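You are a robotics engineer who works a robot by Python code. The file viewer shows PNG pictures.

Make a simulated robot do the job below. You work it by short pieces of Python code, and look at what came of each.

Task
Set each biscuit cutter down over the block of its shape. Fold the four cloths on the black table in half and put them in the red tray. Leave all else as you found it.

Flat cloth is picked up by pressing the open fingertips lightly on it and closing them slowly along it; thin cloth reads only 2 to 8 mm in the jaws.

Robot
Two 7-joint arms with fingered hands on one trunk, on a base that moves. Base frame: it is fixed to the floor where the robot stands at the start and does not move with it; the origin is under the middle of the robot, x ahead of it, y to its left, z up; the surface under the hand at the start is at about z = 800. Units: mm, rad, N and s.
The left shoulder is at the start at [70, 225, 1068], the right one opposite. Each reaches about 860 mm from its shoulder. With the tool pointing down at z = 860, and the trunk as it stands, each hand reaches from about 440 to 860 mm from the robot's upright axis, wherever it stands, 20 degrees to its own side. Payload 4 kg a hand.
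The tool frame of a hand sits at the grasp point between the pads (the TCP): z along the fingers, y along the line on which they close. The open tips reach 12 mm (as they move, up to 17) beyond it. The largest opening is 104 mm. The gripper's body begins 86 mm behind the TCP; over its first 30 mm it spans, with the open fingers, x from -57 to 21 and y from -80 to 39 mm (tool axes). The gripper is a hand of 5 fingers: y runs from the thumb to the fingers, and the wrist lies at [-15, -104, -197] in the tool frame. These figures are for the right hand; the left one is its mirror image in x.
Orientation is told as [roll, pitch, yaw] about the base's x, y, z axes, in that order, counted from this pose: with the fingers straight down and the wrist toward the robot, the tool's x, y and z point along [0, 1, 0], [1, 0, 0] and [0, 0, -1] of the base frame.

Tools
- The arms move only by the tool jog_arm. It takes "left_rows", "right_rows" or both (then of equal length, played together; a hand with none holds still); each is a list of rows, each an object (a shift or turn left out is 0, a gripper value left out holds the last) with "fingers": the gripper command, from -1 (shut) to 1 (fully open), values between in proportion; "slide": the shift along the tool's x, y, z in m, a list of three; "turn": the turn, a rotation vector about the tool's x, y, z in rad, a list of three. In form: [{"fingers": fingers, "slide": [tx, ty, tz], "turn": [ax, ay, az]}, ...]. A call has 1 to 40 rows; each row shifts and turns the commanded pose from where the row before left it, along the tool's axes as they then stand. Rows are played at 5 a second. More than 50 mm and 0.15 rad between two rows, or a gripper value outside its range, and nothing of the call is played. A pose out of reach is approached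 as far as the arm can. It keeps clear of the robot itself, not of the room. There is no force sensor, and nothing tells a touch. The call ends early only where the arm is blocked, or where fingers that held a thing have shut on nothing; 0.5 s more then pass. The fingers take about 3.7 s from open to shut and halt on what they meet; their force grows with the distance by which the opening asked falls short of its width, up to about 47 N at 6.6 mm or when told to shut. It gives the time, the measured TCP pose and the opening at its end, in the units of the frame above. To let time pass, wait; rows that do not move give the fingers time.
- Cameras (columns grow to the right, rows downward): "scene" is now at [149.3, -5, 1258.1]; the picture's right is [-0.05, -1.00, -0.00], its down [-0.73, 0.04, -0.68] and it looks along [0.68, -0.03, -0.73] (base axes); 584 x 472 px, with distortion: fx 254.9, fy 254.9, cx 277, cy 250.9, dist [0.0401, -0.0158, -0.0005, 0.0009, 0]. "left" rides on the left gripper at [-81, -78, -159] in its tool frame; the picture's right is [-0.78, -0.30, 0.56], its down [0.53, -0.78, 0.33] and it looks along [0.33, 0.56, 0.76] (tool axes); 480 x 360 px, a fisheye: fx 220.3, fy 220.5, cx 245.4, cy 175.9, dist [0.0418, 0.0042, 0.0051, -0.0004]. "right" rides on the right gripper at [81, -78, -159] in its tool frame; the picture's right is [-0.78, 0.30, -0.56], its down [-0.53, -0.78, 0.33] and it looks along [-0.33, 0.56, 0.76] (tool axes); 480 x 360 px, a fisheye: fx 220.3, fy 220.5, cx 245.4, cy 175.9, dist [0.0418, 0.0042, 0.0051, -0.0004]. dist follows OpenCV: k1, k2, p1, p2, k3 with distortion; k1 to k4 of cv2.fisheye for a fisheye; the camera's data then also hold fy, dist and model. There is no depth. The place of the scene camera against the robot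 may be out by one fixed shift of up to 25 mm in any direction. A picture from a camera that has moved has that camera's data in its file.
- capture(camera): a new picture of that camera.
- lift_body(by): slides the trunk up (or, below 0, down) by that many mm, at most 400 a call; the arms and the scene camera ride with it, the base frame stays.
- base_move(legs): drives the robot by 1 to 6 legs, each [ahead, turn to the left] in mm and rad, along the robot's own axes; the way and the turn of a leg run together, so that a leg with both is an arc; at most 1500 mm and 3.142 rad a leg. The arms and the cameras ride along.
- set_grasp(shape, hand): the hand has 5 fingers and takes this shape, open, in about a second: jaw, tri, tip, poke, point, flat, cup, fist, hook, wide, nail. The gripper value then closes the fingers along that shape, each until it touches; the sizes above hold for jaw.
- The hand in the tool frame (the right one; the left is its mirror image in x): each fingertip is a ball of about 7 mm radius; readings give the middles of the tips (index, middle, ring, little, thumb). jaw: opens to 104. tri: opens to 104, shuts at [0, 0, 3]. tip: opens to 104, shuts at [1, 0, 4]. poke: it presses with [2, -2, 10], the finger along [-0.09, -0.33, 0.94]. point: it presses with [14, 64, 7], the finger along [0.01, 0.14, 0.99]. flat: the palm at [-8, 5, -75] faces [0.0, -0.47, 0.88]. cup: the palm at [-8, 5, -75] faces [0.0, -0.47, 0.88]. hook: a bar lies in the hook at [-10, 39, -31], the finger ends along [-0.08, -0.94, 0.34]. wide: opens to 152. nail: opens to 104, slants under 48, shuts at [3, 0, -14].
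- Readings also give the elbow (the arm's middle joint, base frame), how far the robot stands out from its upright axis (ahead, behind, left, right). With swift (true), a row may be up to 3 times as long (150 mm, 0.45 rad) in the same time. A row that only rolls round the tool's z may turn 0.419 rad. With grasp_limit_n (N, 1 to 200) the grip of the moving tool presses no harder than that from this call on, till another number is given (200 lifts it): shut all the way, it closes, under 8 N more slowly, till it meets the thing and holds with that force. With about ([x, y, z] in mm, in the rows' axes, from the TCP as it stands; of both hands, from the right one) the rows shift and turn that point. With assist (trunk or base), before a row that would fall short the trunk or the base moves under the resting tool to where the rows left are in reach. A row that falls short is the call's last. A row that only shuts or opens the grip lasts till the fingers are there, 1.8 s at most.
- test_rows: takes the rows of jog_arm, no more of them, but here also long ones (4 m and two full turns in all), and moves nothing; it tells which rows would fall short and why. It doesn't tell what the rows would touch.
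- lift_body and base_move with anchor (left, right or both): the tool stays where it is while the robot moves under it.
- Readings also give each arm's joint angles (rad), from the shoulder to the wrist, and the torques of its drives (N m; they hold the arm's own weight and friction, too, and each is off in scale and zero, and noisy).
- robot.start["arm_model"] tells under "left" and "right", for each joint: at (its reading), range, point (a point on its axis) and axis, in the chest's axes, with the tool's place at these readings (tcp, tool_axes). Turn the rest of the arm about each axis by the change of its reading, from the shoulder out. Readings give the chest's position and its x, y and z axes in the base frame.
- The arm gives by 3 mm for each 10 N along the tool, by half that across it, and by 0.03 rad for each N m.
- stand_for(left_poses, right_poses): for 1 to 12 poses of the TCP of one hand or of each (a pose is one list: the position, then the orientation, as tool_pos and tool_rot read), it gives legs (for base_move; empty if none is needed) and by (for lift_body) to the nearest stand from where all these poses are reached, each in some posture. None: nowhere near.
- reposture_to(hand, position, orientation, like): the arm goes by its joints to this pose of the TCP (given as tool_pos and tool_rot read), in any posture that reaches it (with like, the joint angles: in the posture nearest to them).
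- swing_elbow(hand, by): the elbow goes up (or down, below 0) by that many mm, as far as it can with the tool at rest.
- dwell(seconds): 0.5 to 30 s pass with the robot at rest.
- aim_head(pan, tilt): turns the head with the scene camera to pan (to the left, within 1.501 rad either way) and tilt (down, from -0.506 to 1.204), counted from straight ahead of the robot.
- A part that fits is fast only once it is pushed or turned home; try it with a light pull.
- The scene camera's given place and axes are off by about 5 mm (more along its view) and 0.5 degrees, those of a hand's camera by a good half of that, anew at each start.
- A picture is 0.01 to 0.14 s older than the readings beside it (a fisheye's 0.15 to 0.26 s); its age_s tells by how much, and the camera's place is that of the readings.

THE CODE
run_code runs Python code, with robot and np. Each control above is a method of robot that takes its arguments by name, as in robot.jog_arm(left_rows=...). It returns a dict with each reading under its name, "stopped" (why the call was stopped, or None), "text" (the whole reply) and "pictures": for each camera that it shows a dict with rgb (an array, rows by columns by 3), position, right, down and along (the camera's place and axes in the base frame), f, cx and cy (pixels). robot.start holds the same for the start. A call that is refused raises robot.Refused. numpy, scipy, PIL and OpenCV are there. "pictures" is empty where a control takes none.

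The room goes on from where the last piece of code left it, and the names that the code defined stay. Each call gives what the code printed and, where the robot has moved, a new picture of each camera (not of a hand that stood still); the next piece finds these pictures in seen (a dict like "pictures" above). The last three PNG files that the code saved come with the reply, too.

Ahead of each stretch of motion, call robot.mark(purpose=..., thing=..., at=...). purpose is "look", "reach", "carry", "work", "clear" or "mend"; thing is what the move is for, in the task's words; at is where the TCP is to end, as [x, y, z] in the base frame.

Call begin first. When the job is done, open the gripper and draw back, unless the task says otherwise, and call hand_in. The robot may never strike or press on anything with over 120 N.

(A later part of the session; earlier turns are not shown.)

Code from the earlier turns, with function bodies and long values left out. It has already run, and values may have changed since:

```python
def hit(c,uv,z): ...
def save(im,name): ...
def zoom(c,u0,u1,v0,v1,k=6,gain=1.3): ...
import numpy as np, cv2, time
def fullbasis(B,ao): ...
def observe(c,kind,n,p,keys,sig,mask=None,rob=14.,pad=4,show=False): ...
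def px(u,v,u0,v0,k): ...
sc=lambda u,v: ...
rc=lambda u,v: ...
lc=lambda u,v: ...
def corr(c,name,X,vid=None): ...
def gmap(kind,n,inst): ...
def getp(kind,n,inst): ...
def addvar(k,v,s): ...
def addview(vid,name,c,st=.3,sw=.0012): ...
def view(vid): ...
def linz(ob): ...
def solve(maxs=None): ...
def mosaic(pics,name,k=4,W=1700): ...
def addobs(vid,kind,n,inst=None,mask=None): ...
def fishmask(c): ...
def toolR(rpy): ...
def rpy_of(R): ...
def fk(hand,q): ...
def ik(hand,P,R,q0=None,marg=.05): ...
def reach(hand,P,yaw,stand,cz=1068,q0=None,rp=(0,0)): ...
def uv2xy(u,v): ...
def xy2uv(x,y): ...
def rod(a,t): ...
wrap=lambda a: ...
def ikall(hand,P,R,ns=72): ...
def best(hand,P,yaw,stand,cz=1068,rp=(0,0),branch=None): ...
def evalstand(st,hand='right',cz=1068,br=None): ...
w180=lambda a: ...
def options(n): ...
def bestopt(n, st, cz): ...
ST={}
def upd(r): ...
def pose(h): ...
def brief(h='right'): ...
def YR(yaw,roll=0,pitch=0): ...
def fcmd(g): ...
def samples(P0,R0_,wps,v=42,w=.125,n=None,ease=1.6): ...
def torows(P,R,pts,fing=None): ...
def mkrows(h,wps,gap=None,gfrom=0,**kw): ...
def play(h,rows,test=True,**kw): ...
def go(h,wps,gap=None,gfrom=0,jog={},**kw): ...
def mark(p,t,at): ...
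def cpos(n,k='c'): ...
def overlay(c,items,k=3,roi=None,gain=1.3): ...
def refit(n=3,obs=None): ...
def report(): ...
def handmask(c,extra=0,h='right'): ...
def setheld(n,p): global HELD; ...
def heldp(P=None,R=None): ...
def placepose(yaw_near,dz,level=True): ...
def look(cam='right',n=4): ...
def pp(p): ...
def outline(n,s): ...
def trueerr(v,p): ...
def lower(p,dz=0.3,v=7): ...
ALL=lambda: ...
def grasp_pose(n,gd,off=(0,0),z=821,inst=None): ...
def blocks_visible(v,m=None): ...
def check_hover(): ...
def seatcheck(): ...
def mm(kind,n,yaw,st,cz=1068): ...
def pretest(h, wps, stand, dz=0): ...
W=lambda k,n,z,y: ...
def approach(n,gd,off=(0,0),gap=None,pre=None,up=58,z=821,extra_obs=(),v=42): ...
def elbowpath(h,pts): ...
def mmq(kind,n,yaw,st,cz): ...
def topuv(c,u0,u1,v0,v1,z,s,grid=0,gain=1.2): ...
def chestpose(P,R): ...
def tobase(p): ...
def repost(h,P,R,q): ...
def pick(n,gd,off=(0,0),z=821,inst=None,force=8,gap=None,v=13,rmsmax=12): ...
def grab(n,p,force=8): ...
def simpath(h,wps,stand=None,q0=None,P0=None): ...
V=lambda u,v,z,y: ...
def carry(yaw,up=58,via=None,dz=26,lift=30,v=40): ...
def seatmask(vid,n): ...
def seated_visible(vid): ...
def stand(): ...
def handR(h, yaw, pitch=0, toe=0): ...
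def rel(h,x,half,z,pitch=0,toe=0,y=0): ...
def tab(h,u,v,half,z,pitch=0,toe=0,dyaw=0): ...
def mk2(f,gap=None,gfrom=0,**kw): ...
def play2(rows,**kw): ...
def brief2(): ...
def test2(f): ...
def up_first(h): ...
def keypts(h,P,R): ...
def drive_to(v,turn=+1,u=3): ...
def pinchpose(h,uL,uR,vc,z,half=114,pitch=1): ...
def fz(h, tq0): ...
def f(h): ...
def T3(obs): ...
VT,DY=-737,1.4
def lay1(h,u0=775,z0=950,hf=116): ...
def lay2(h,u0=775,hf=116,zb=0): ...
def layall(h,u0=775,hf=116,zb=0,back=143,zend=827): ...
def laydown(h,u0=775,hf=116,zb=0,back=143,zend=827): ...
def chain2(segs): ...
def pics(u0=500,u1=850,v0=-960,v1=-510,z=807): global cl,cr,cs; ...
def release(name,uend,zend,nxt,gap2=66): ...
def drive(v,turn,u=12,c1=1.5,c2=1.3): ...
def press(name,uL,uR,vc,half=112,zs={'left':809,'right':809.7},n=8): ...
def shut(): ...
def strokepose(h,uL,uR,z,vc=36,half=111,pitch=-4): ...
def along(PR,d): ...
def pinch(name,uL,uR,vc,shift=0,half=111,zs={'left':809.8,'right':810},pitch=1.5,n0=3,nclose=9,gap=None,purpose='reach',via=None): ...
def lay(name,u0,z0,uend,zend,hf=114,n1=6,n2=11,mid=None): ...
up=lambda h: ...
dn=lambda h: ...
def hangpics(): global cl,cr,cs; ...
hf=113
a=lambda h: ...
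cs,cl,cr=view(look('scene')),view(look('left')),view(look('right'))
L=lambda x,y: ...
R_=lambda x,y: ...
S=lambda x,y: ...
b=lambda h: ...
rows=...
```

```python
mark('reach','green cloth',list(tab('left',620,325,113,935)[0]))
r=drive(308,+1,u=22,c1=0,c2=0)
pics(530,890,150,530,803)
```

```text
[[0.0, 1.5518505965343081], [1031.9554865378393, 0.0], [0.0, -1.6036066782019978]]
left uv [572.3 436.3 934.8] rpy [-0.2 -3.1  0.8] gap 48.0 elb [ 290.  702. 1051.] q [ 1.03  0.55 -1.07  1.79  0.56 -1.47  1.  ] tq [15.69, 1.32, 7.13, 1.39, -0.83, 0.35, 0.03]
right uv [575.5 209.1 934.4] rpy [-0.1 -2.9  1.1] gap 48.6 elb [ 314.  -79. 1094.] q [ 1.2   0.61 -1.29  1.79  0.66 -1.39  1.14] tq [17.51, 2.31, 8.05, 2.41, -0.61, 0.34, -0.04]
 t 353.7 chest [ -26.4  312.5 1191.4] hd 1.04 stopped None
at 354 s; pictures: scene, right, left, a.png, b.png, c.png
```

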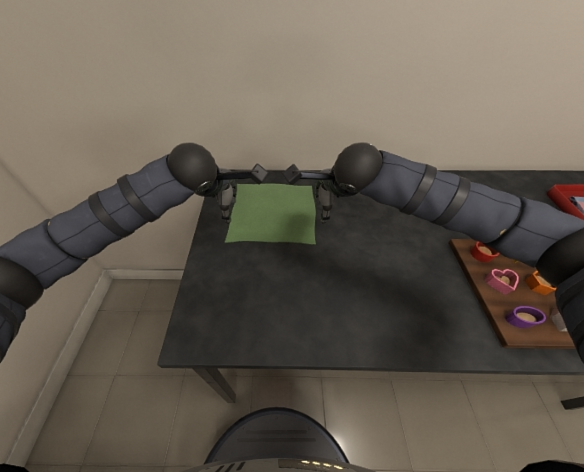

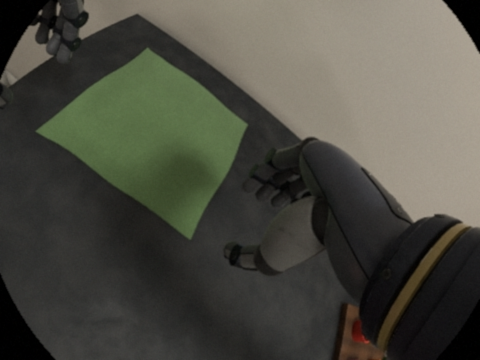

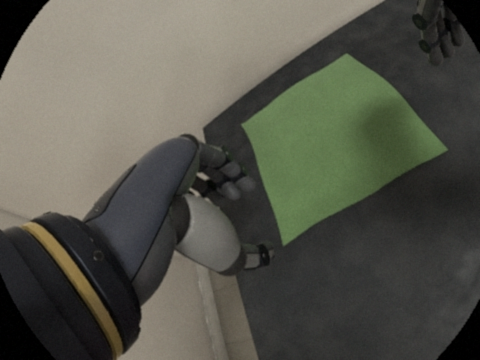

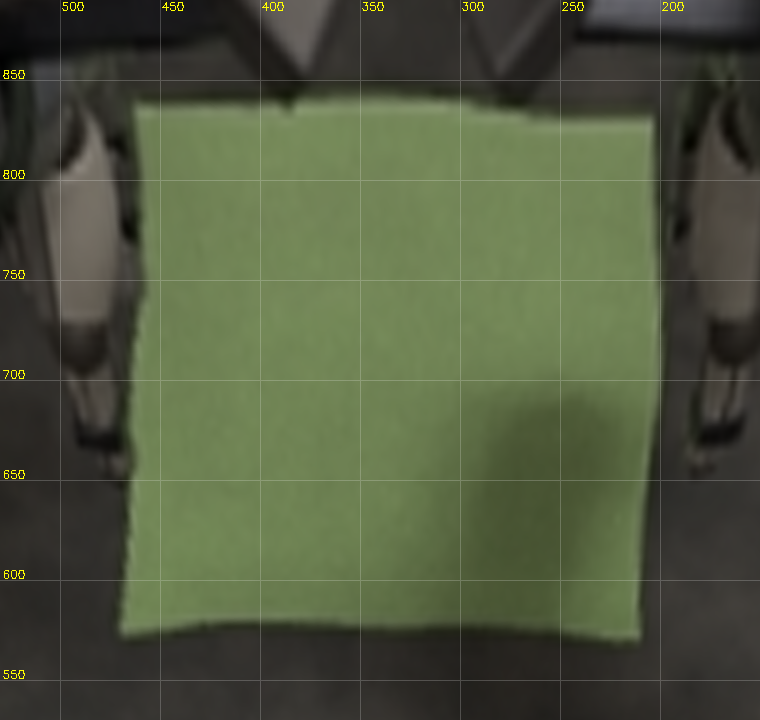

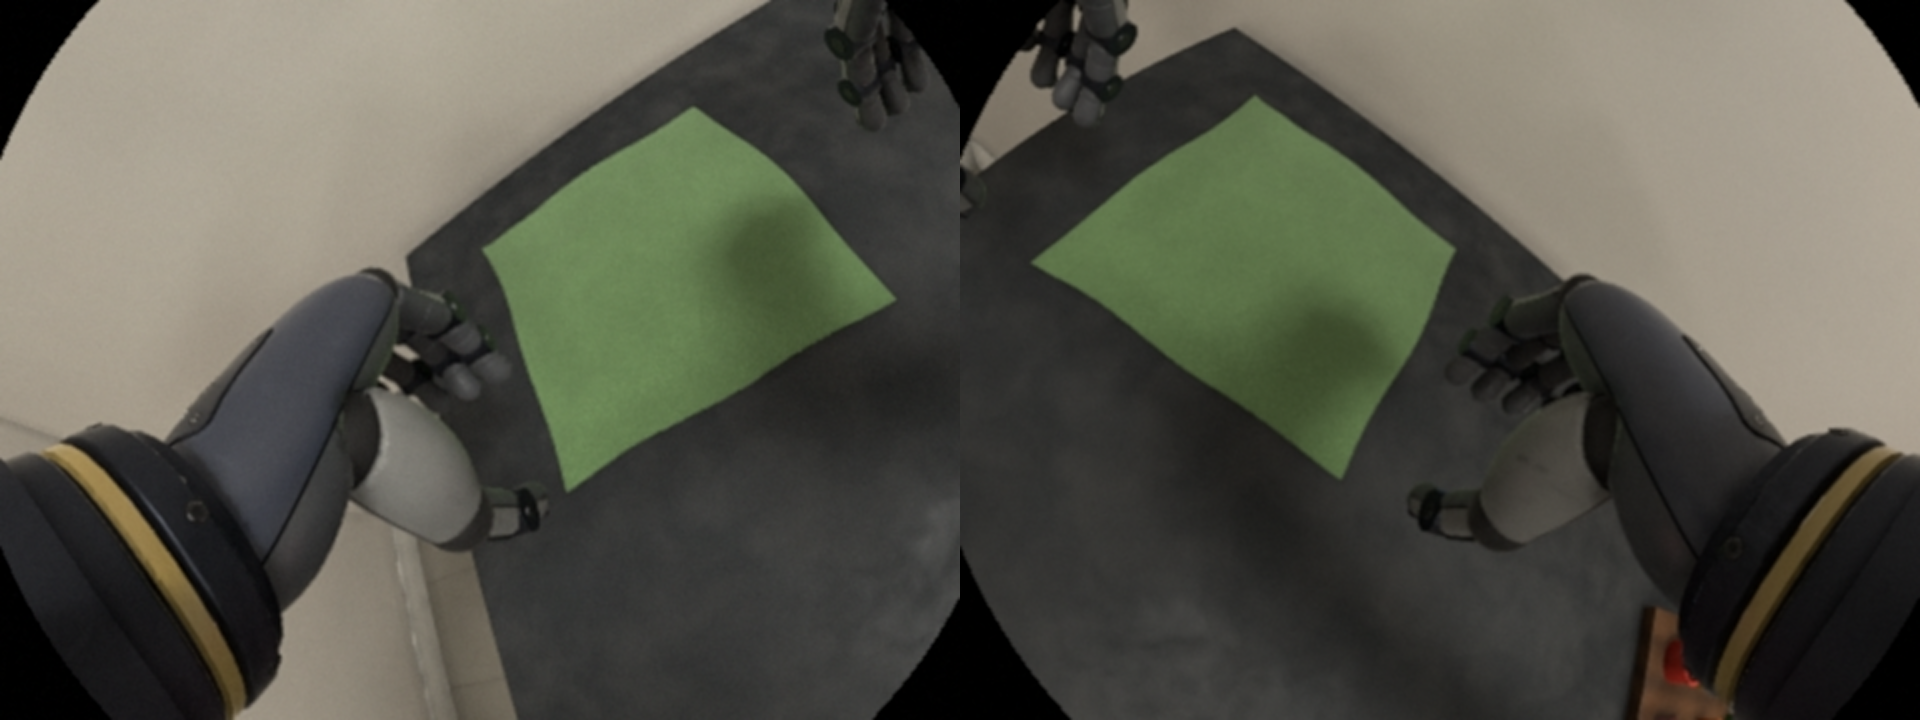

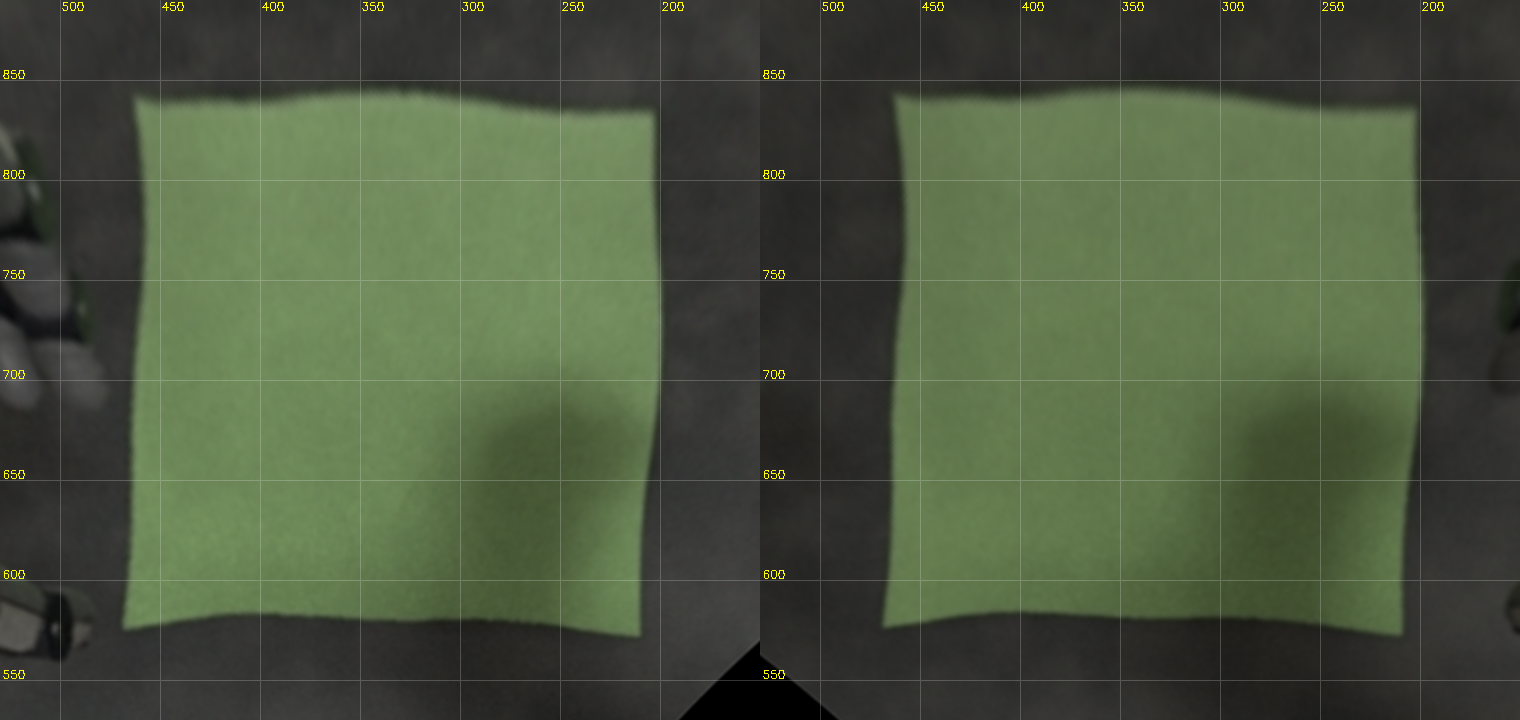

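```python
r=pinch('green cloth',716,712,331.5,shift=11,pitch=1.55,n0=7,via=(856,-10))
pics(530,890,150,530,803)
```

```text
left uv [715.  442.8 812.5] rpy [-0.2 -1.6 -0.9] gap 1.3 elb [ 329.  595. 1041.] q [ 1.06  0.21 -1.08  0.83  0.58 -0.92  0.63] tq [17.56, 0.54, 4.46, 2.31, -0.4, 0.5, 0.1]
right uv [710.6 220.6 812.3] rpy [-0.2 -1.6 -0.9] gap 0.0 elb [ 347.   38. 1061.] q [ 1.14  0.23 -1.32  0.88  0.65 -0.92  0.87] tq [20.35, 0.72, 4.8, 2.5, -0.4, 0.48, -0.07]
 t 359.0 chest [ -27.7  312.8 1191.5] hd 1.04 stopped None
[[-5.7, -0.9, 2.9], [8.4, -3.2, 2.6], [28.4, 1.1, 0.3], [42.2, 0.6, -11.9], [-0.6, -14.2, 0.5]] [[5.6, -1.9, 2.1], [-9.3, -3.1, 3.2], [-28.3, -0.3, 0.1], [-43.4, 0.5, -12.5], [1.4, -14.6, 2.2]]
at 359 s; pictures: scene, right, left, a.png, b.png, c.png
```

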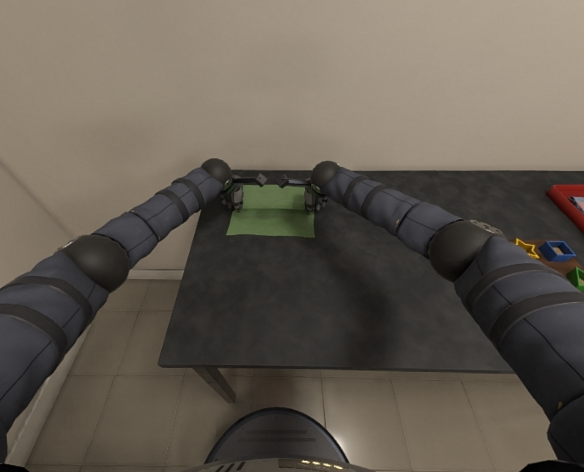

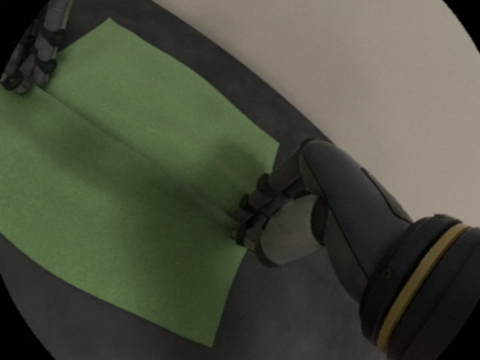

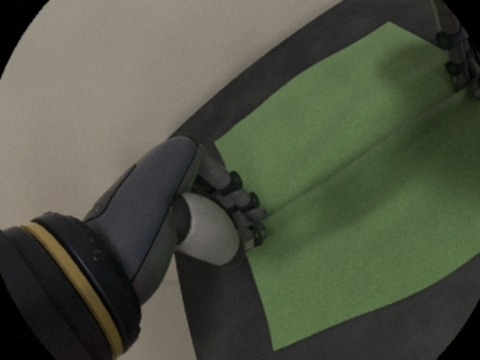

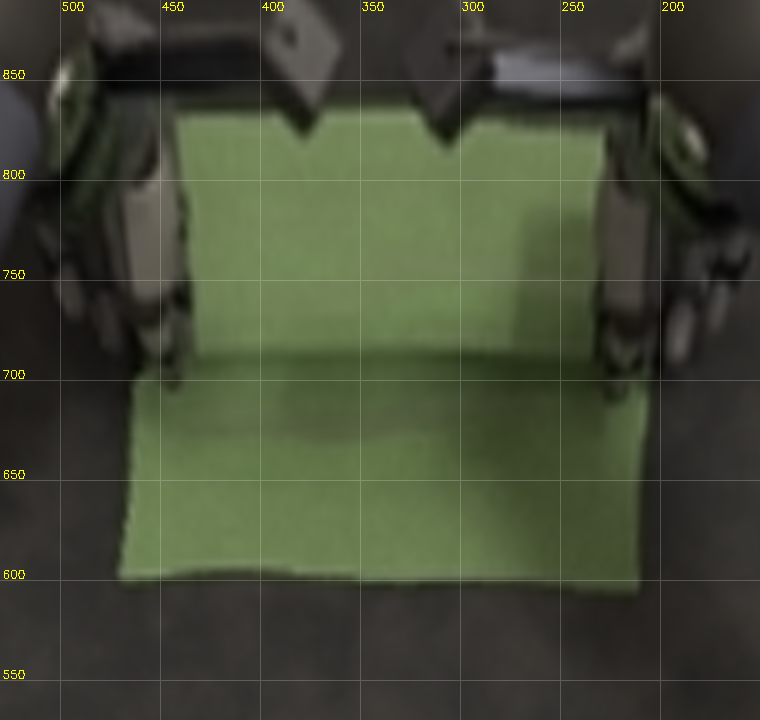

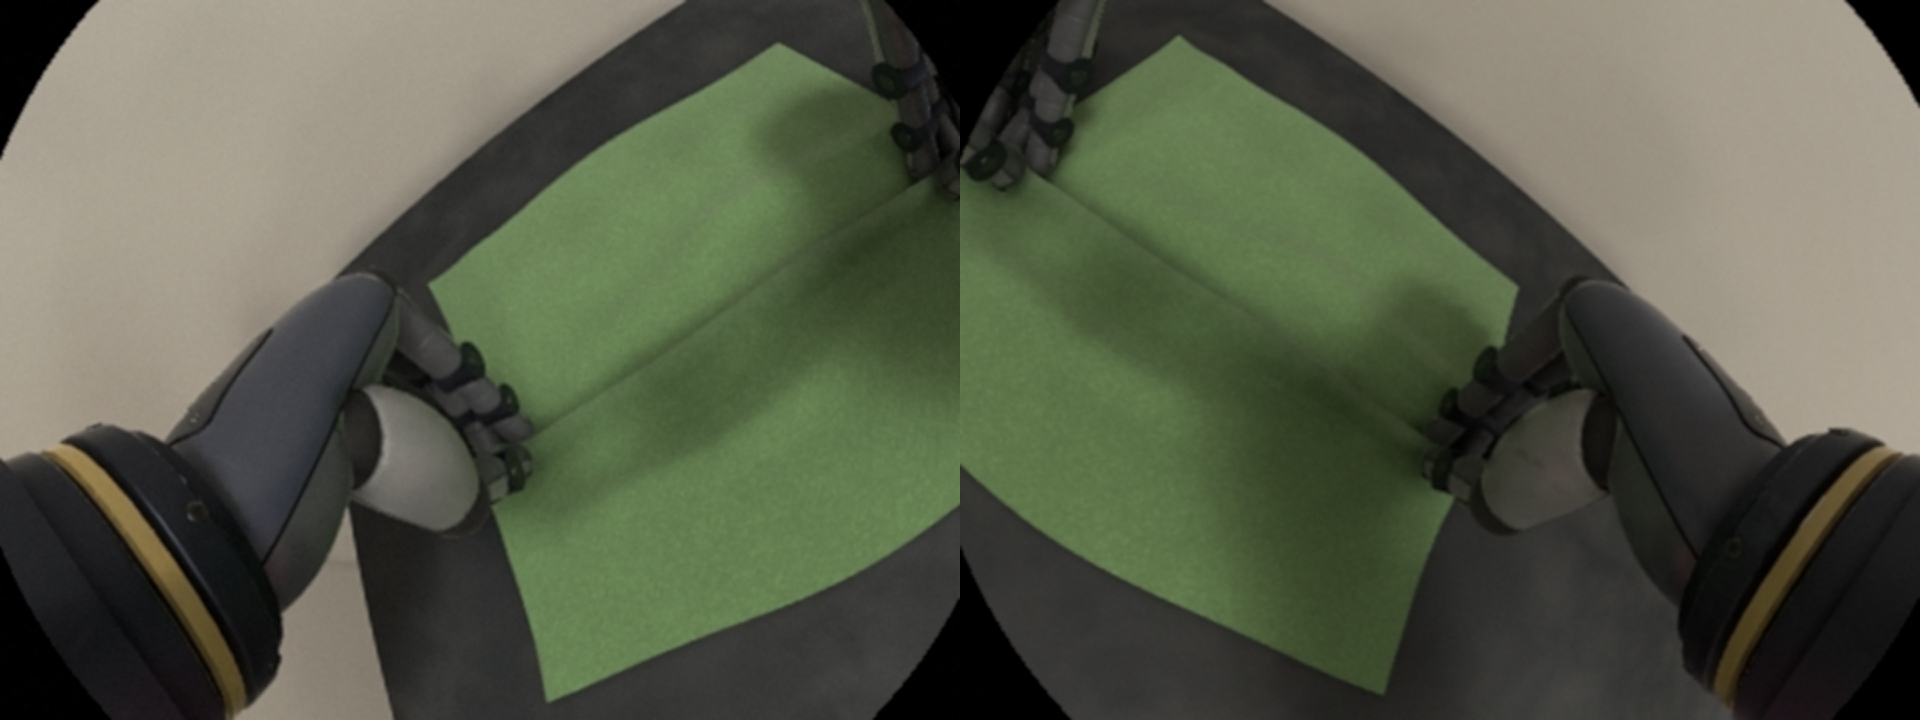

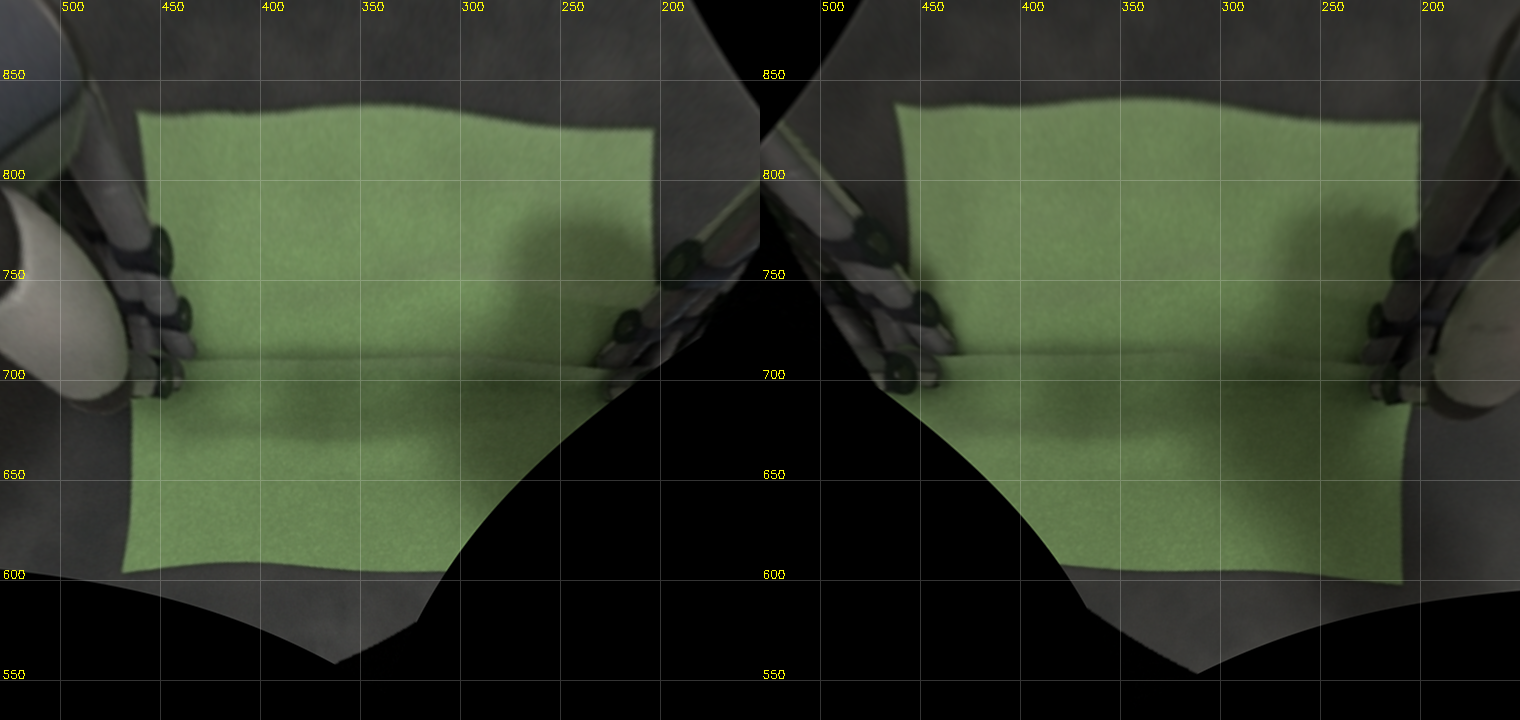

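```python
mark('work','green cloth',list(rel('left',620,113,1020,6)[0]))
rows=chain2([(lambda h:[pinchpose(h,715,711,331.5,828,half=111,pitch=1.5),pinchpose(h,708,705,331,900,half=112,pitch=5),pinchpose(h,675,674,329,970,half=113,pitch=6),rel(h,620,113,1020,6)],dict(n=12))])
r=play2(rows); print(ST['left_fingertips'],ST['right_fingertips'])
cs,cl,cr=view(look('scene')),view(look('left')),view(look('right'))
save(zoom(cs,200,360,140,260,8,1.5),'a')
save(np.hstack([zoom(cl,230,480,50,300,4,1.4),zoom(cr,0,250,50,300,4,1.4)]),'b')
```

```text
left uv [ 591.1  436.6 1017.6] rpy [ 0.2 -6.1  0.7] gap 0.0 elb [ 312.  693. 1086.] q [ 1.17  0.52 -1.    1.77  0.62 -1.57  0.95] tq [17.99, 2.33, 7.4, 0.64, -1.0, -0.04, -0.06]
right uv [ 595.2  210.1 1018.2] rpy [ 0.5 -5.9  1. ] gap 0.0 elb [ 328.  -74. 1129.] q [ 1.33  0.59 -1.21  1.77  0.75 -1.46  1.08] tq [18.75, 2.03, 7.93, 1.34, -0.78, -0.15, -0.16]
 t 361.9 chest [ -26.2  312.6 1191.4] hd 1.05 stopped None
[[-6.5, 0.2, 2.5], [10.5, -2.3, 3.0], [28.4, 1.1, 0.3], [42.2, 0.6, -11.9], [0.5, -13.0, 1.1]] [[6.5, -1.4, 2.9], [-10.4, -3.0, 1.5], [-28.3, -0.3, 0.1], [-43.4, 0.5, -12.5], [0.7, -13.7, 2.2]]
at 363 s; pictures: scene, right, left, a.png, b.png
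```

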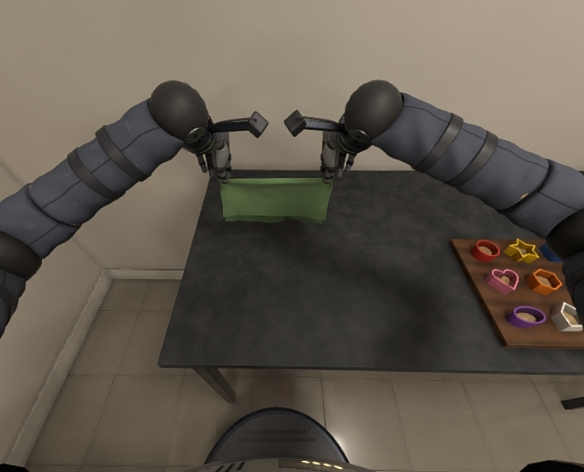

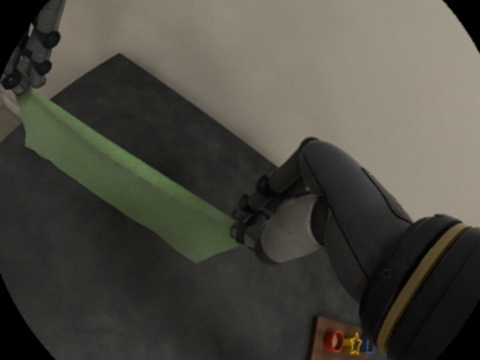

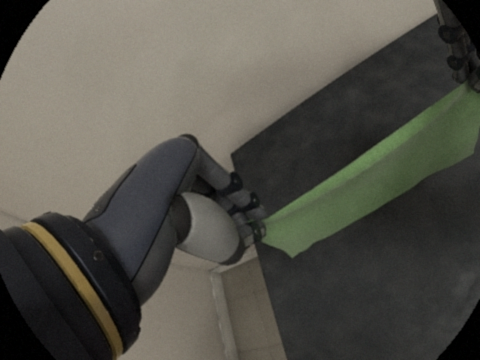

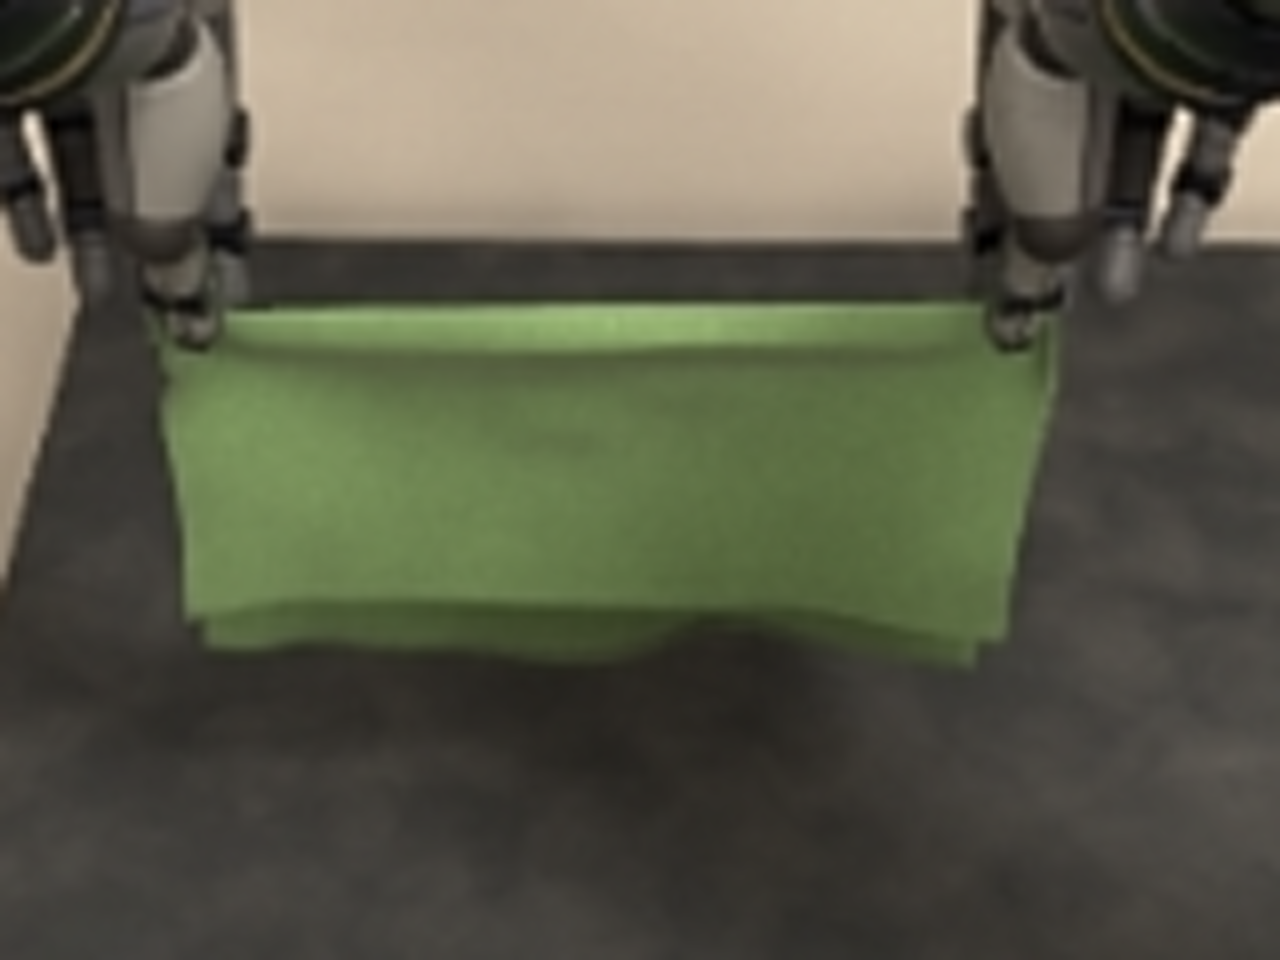

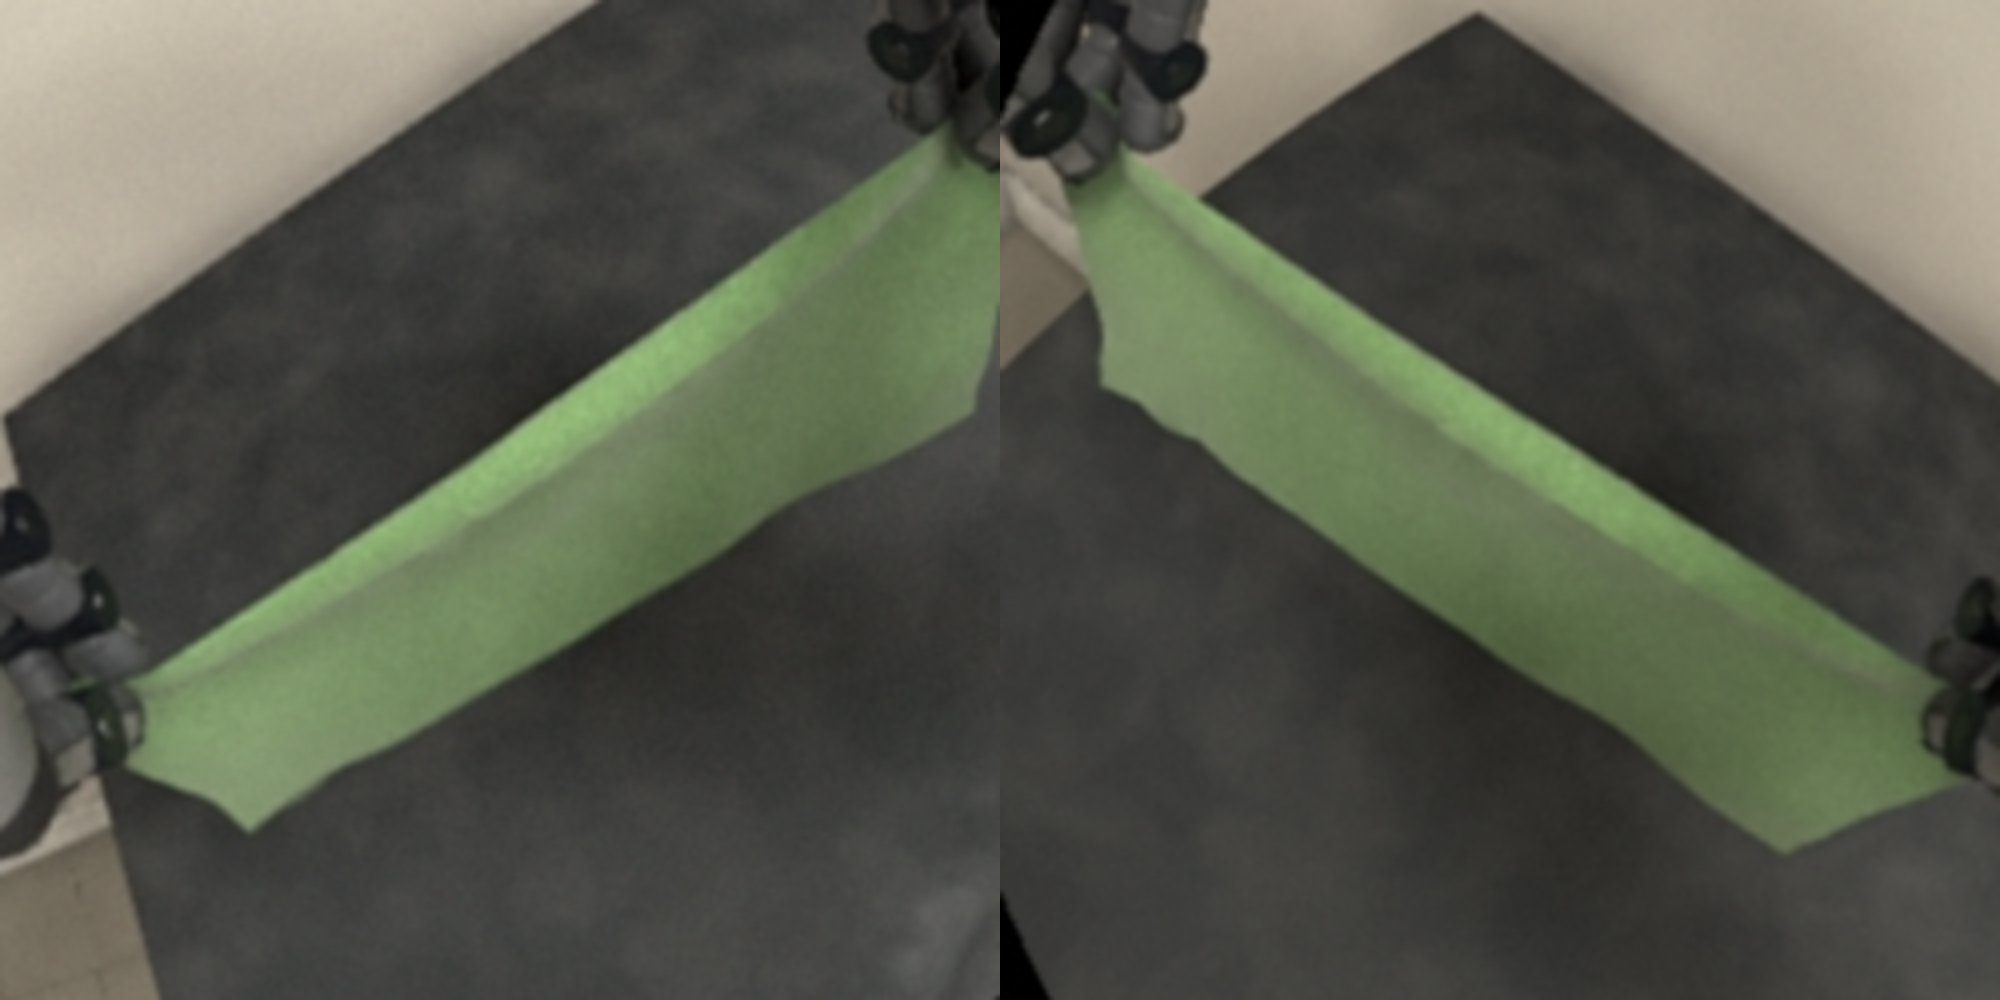

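```python
mark('carry','green cloth',list(tab('left',650,-737,113,1018)[0]))
r=drive(-730,-1,u=35,c1=0.3,c2=0)
print(ST['left_fingertips'],ST['right_fingertips'])
cs,cl,cr=view(look('scene')),view(look('left')),view(look('right'))
save(zoom(cs,190,370,140,280,8,1.5),'a')
save(np.hstack([zoom(cl,230,480,50,300,4,1.4),zoom(cr,0,250,50,300,4,1.4)]),'b')
```

```text
[[0.0, -1.5251522805514883], [1044.433431480925, 0.0], [0.0, 1.5121221703080687]]
left uv [ 639.8 -606.6 1017.6] rpy [ 0.2 -6.1 -0.8] gap 0.0 elb [ 371. -341. 1089.] q [ 1.18  0.52 -1.02  1.77  0.63 -1.57  0.96] tq [17.8, 1.3, 7.14, -0.06, -1.01, 0.19, 0.06]
right uv [ 636.4 -832.2 1018.2] rpy [ 0.2 -5.7 -0.8] gap 0.0 elb [  361. -1107.  1129.] q [ 1.33  0.59 -1.21  1.77  0.75 -1.47  1.07] tq [18.2, 2.95, 8.2, 2.1, -0.87, 0.01, -0.1]
 t 375.7 chest [  18.6 -709.4 1191.6] hd -0.9 stopped None
[[-6.5, 0.2, 2.5], [11.0, -4.5, 2.8], [28.4, 1.1, 0.3], [42.2, 0.6, -11.9], [-0.2, -12.5, 2.0]] [[6.5, -1.4, 2.9], [-10.7, -3.0, 3.0], [-28.3, -0.3, 0.1], [-43.4, 0.5, -12.5], [1.6, -13.5, 1.3]]
at 376 s; pictures: scene, right, left, a.png, b.png
```

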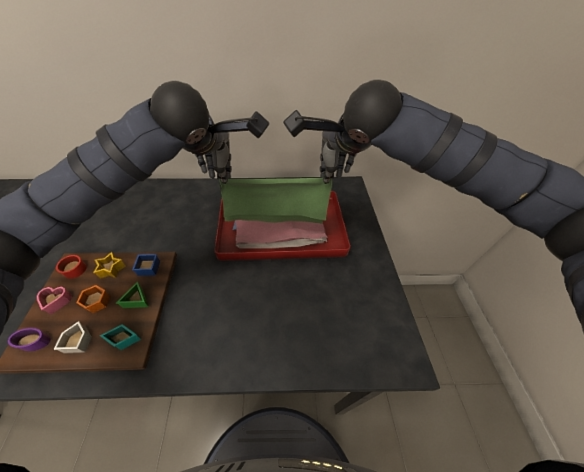

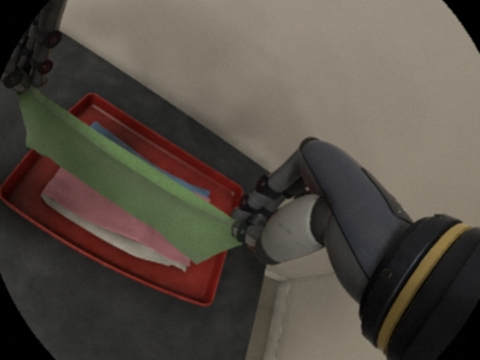

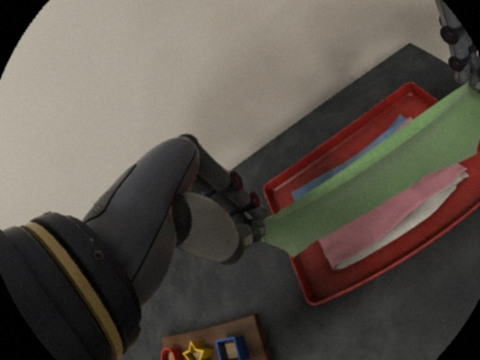

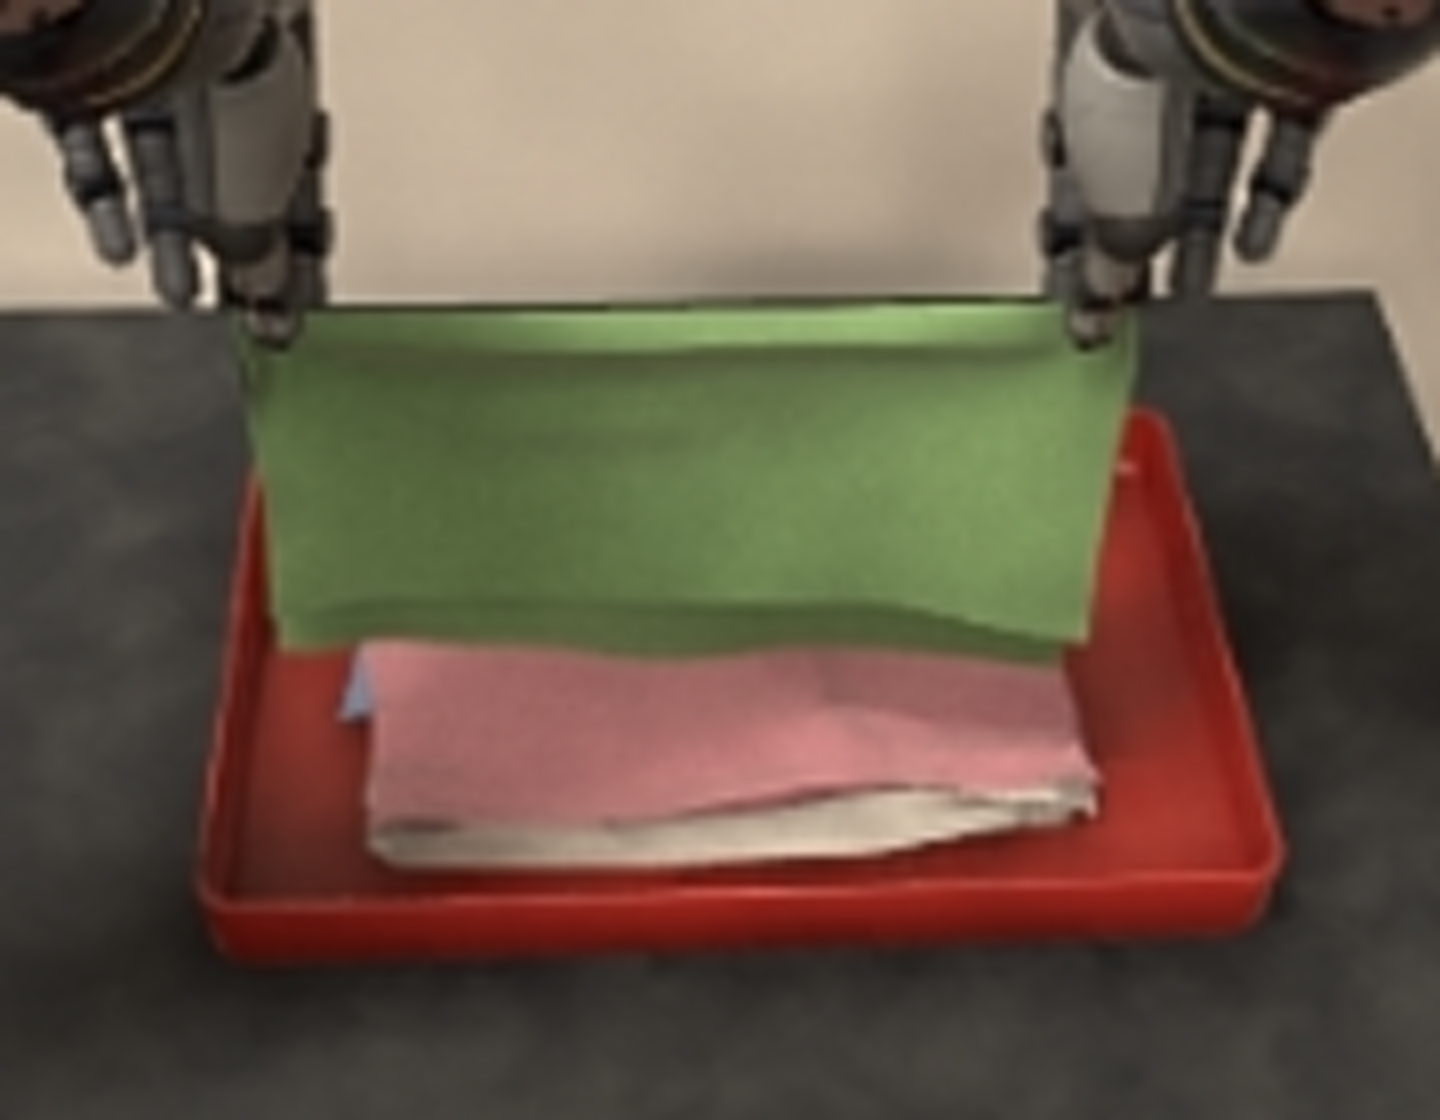

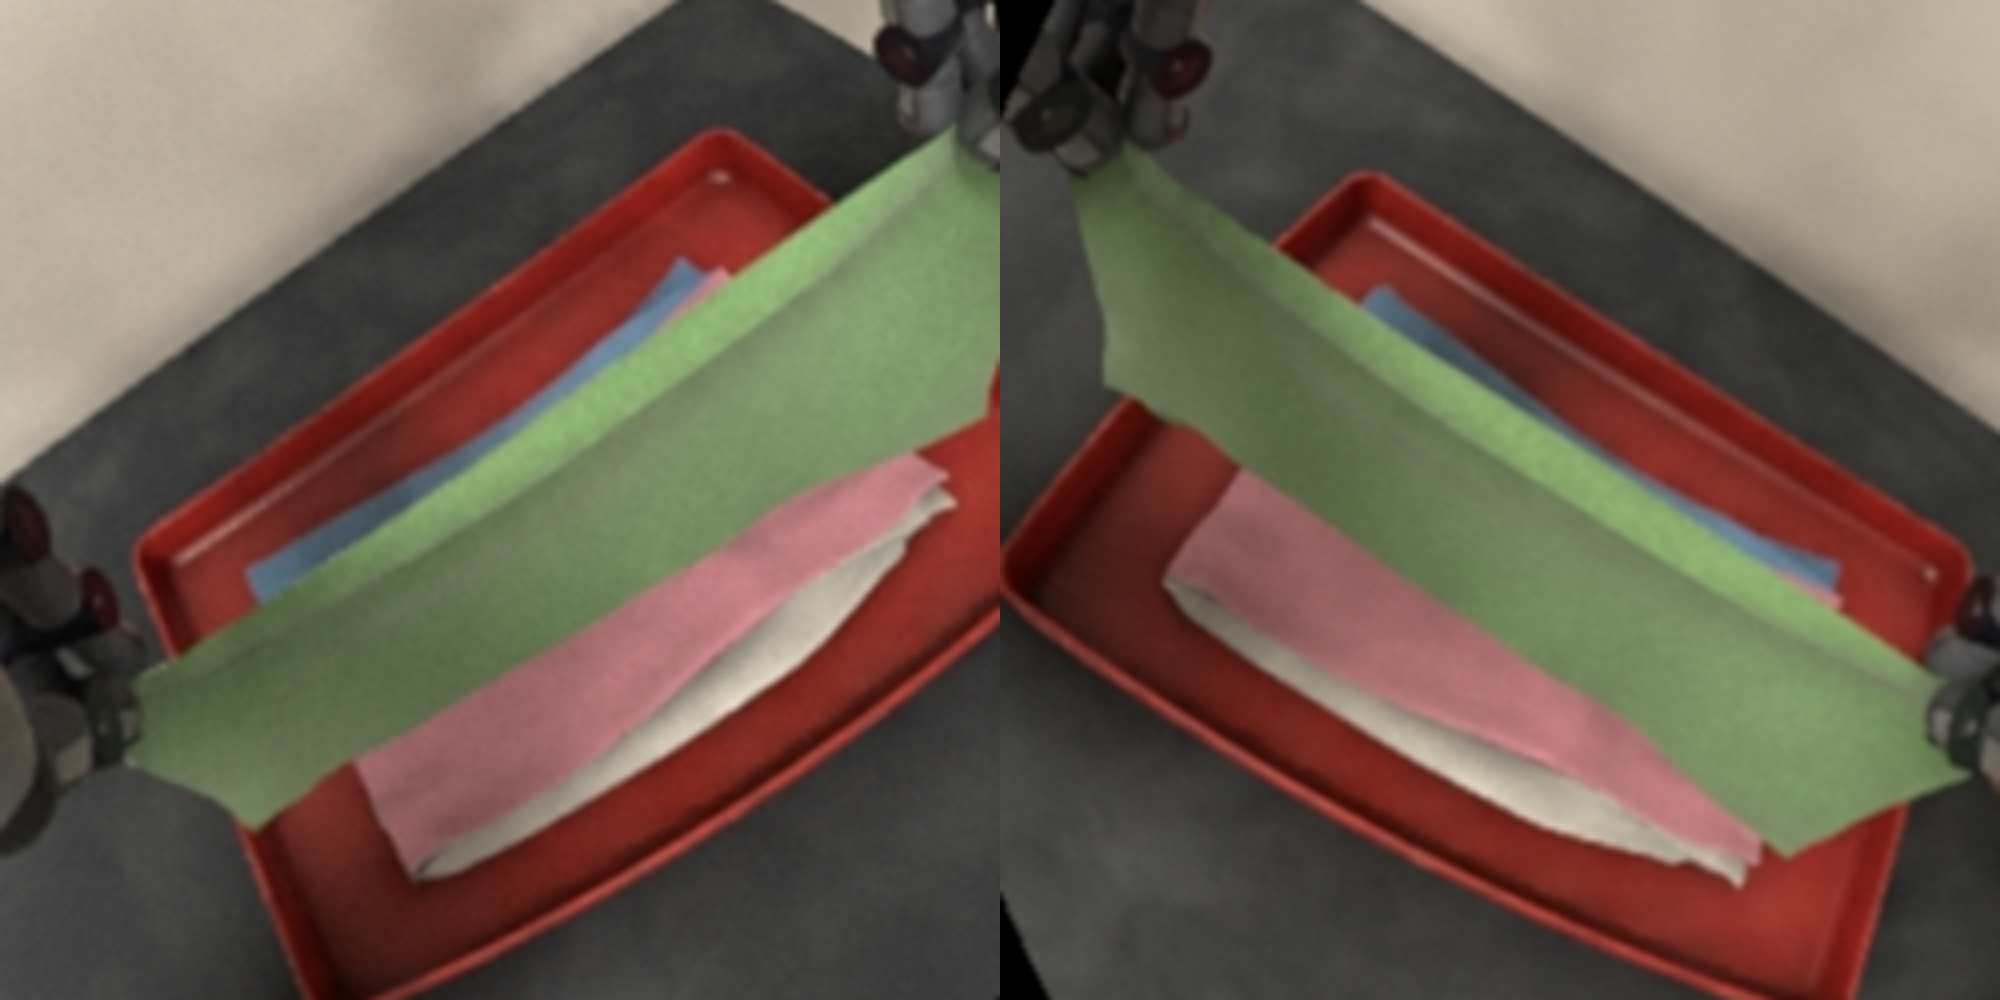

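```python
import inspect
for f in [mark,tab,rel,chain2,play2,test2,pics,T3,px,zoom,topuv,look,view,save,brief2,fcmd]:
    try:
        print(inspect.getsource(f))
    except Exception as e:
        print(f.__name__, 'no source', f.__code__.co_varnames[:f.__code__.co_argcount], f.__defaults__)
print(VT, DY, hf)
pics(820)
brief2()
```

```text
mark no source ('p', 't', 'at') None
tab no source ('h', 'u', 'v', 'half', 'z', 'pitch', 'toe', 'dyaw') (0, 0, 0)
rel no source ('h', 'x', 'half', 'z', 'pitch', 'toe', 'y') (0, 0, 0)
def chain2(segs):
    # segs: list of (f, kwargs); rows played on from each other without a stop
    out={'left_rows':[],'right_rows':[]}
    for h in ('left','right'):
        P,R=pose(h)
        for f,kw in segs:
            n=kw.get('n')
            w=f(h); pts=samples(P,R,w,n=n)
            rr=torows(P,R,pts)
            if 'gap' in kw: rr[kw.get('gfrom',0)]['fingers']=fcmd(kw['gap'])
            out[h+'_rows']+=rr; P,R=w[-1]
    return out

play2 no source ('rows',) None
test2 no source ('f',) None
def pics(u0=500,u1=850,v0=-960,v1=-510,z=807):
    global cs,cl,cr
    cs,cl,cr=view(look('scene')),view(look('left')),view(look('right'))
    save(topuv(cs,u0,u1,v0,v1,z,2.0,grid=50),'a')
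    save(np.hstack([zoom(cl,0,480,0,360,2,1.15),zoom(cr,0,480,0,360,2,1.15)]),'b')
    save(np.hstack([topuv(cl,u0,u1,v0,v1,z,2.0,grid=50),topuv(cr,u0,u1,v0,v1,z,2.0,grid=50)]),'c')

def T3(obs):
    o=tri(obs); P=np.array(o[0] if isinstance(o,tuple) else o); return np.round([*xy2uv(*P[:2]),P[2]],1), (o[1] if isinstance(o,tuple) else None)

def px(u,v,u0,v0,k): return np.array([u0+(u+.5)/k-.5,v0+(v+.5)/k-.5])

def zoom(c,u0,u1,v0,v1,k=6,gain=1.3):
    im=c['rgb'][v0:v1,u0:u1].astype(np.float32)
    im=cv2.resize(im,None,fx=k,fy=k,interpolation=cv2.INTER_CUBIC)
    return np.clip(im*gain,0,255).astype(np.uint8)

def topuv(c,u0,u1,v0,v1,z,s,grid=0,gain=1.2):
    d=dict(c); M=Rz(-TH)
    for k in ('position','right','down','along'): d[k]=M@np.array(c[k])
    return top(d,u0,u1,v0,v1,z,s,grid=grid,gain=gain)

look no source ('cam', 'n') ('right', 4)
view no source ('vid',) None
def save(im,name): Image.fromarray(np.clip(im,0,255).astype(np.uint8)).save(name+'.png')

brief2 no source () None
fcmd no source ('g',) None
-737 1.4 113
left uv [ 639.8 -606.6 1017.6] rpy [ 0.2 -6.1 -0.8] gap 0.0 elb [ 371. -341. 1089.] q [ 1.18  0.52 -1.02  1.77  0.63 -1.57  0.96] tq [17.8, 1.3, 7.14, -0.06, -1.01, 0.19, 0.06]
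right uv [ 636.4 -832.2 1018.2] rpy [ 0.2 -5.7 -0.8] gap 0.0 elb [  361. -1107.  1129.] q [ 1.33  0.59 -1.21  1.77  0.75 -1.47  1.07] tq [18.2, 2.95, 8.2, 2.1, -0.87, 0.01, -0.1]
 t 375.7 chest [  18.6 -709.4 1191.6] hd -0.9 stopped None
at 376 s; pictures: a.png, b.png, c.png
```

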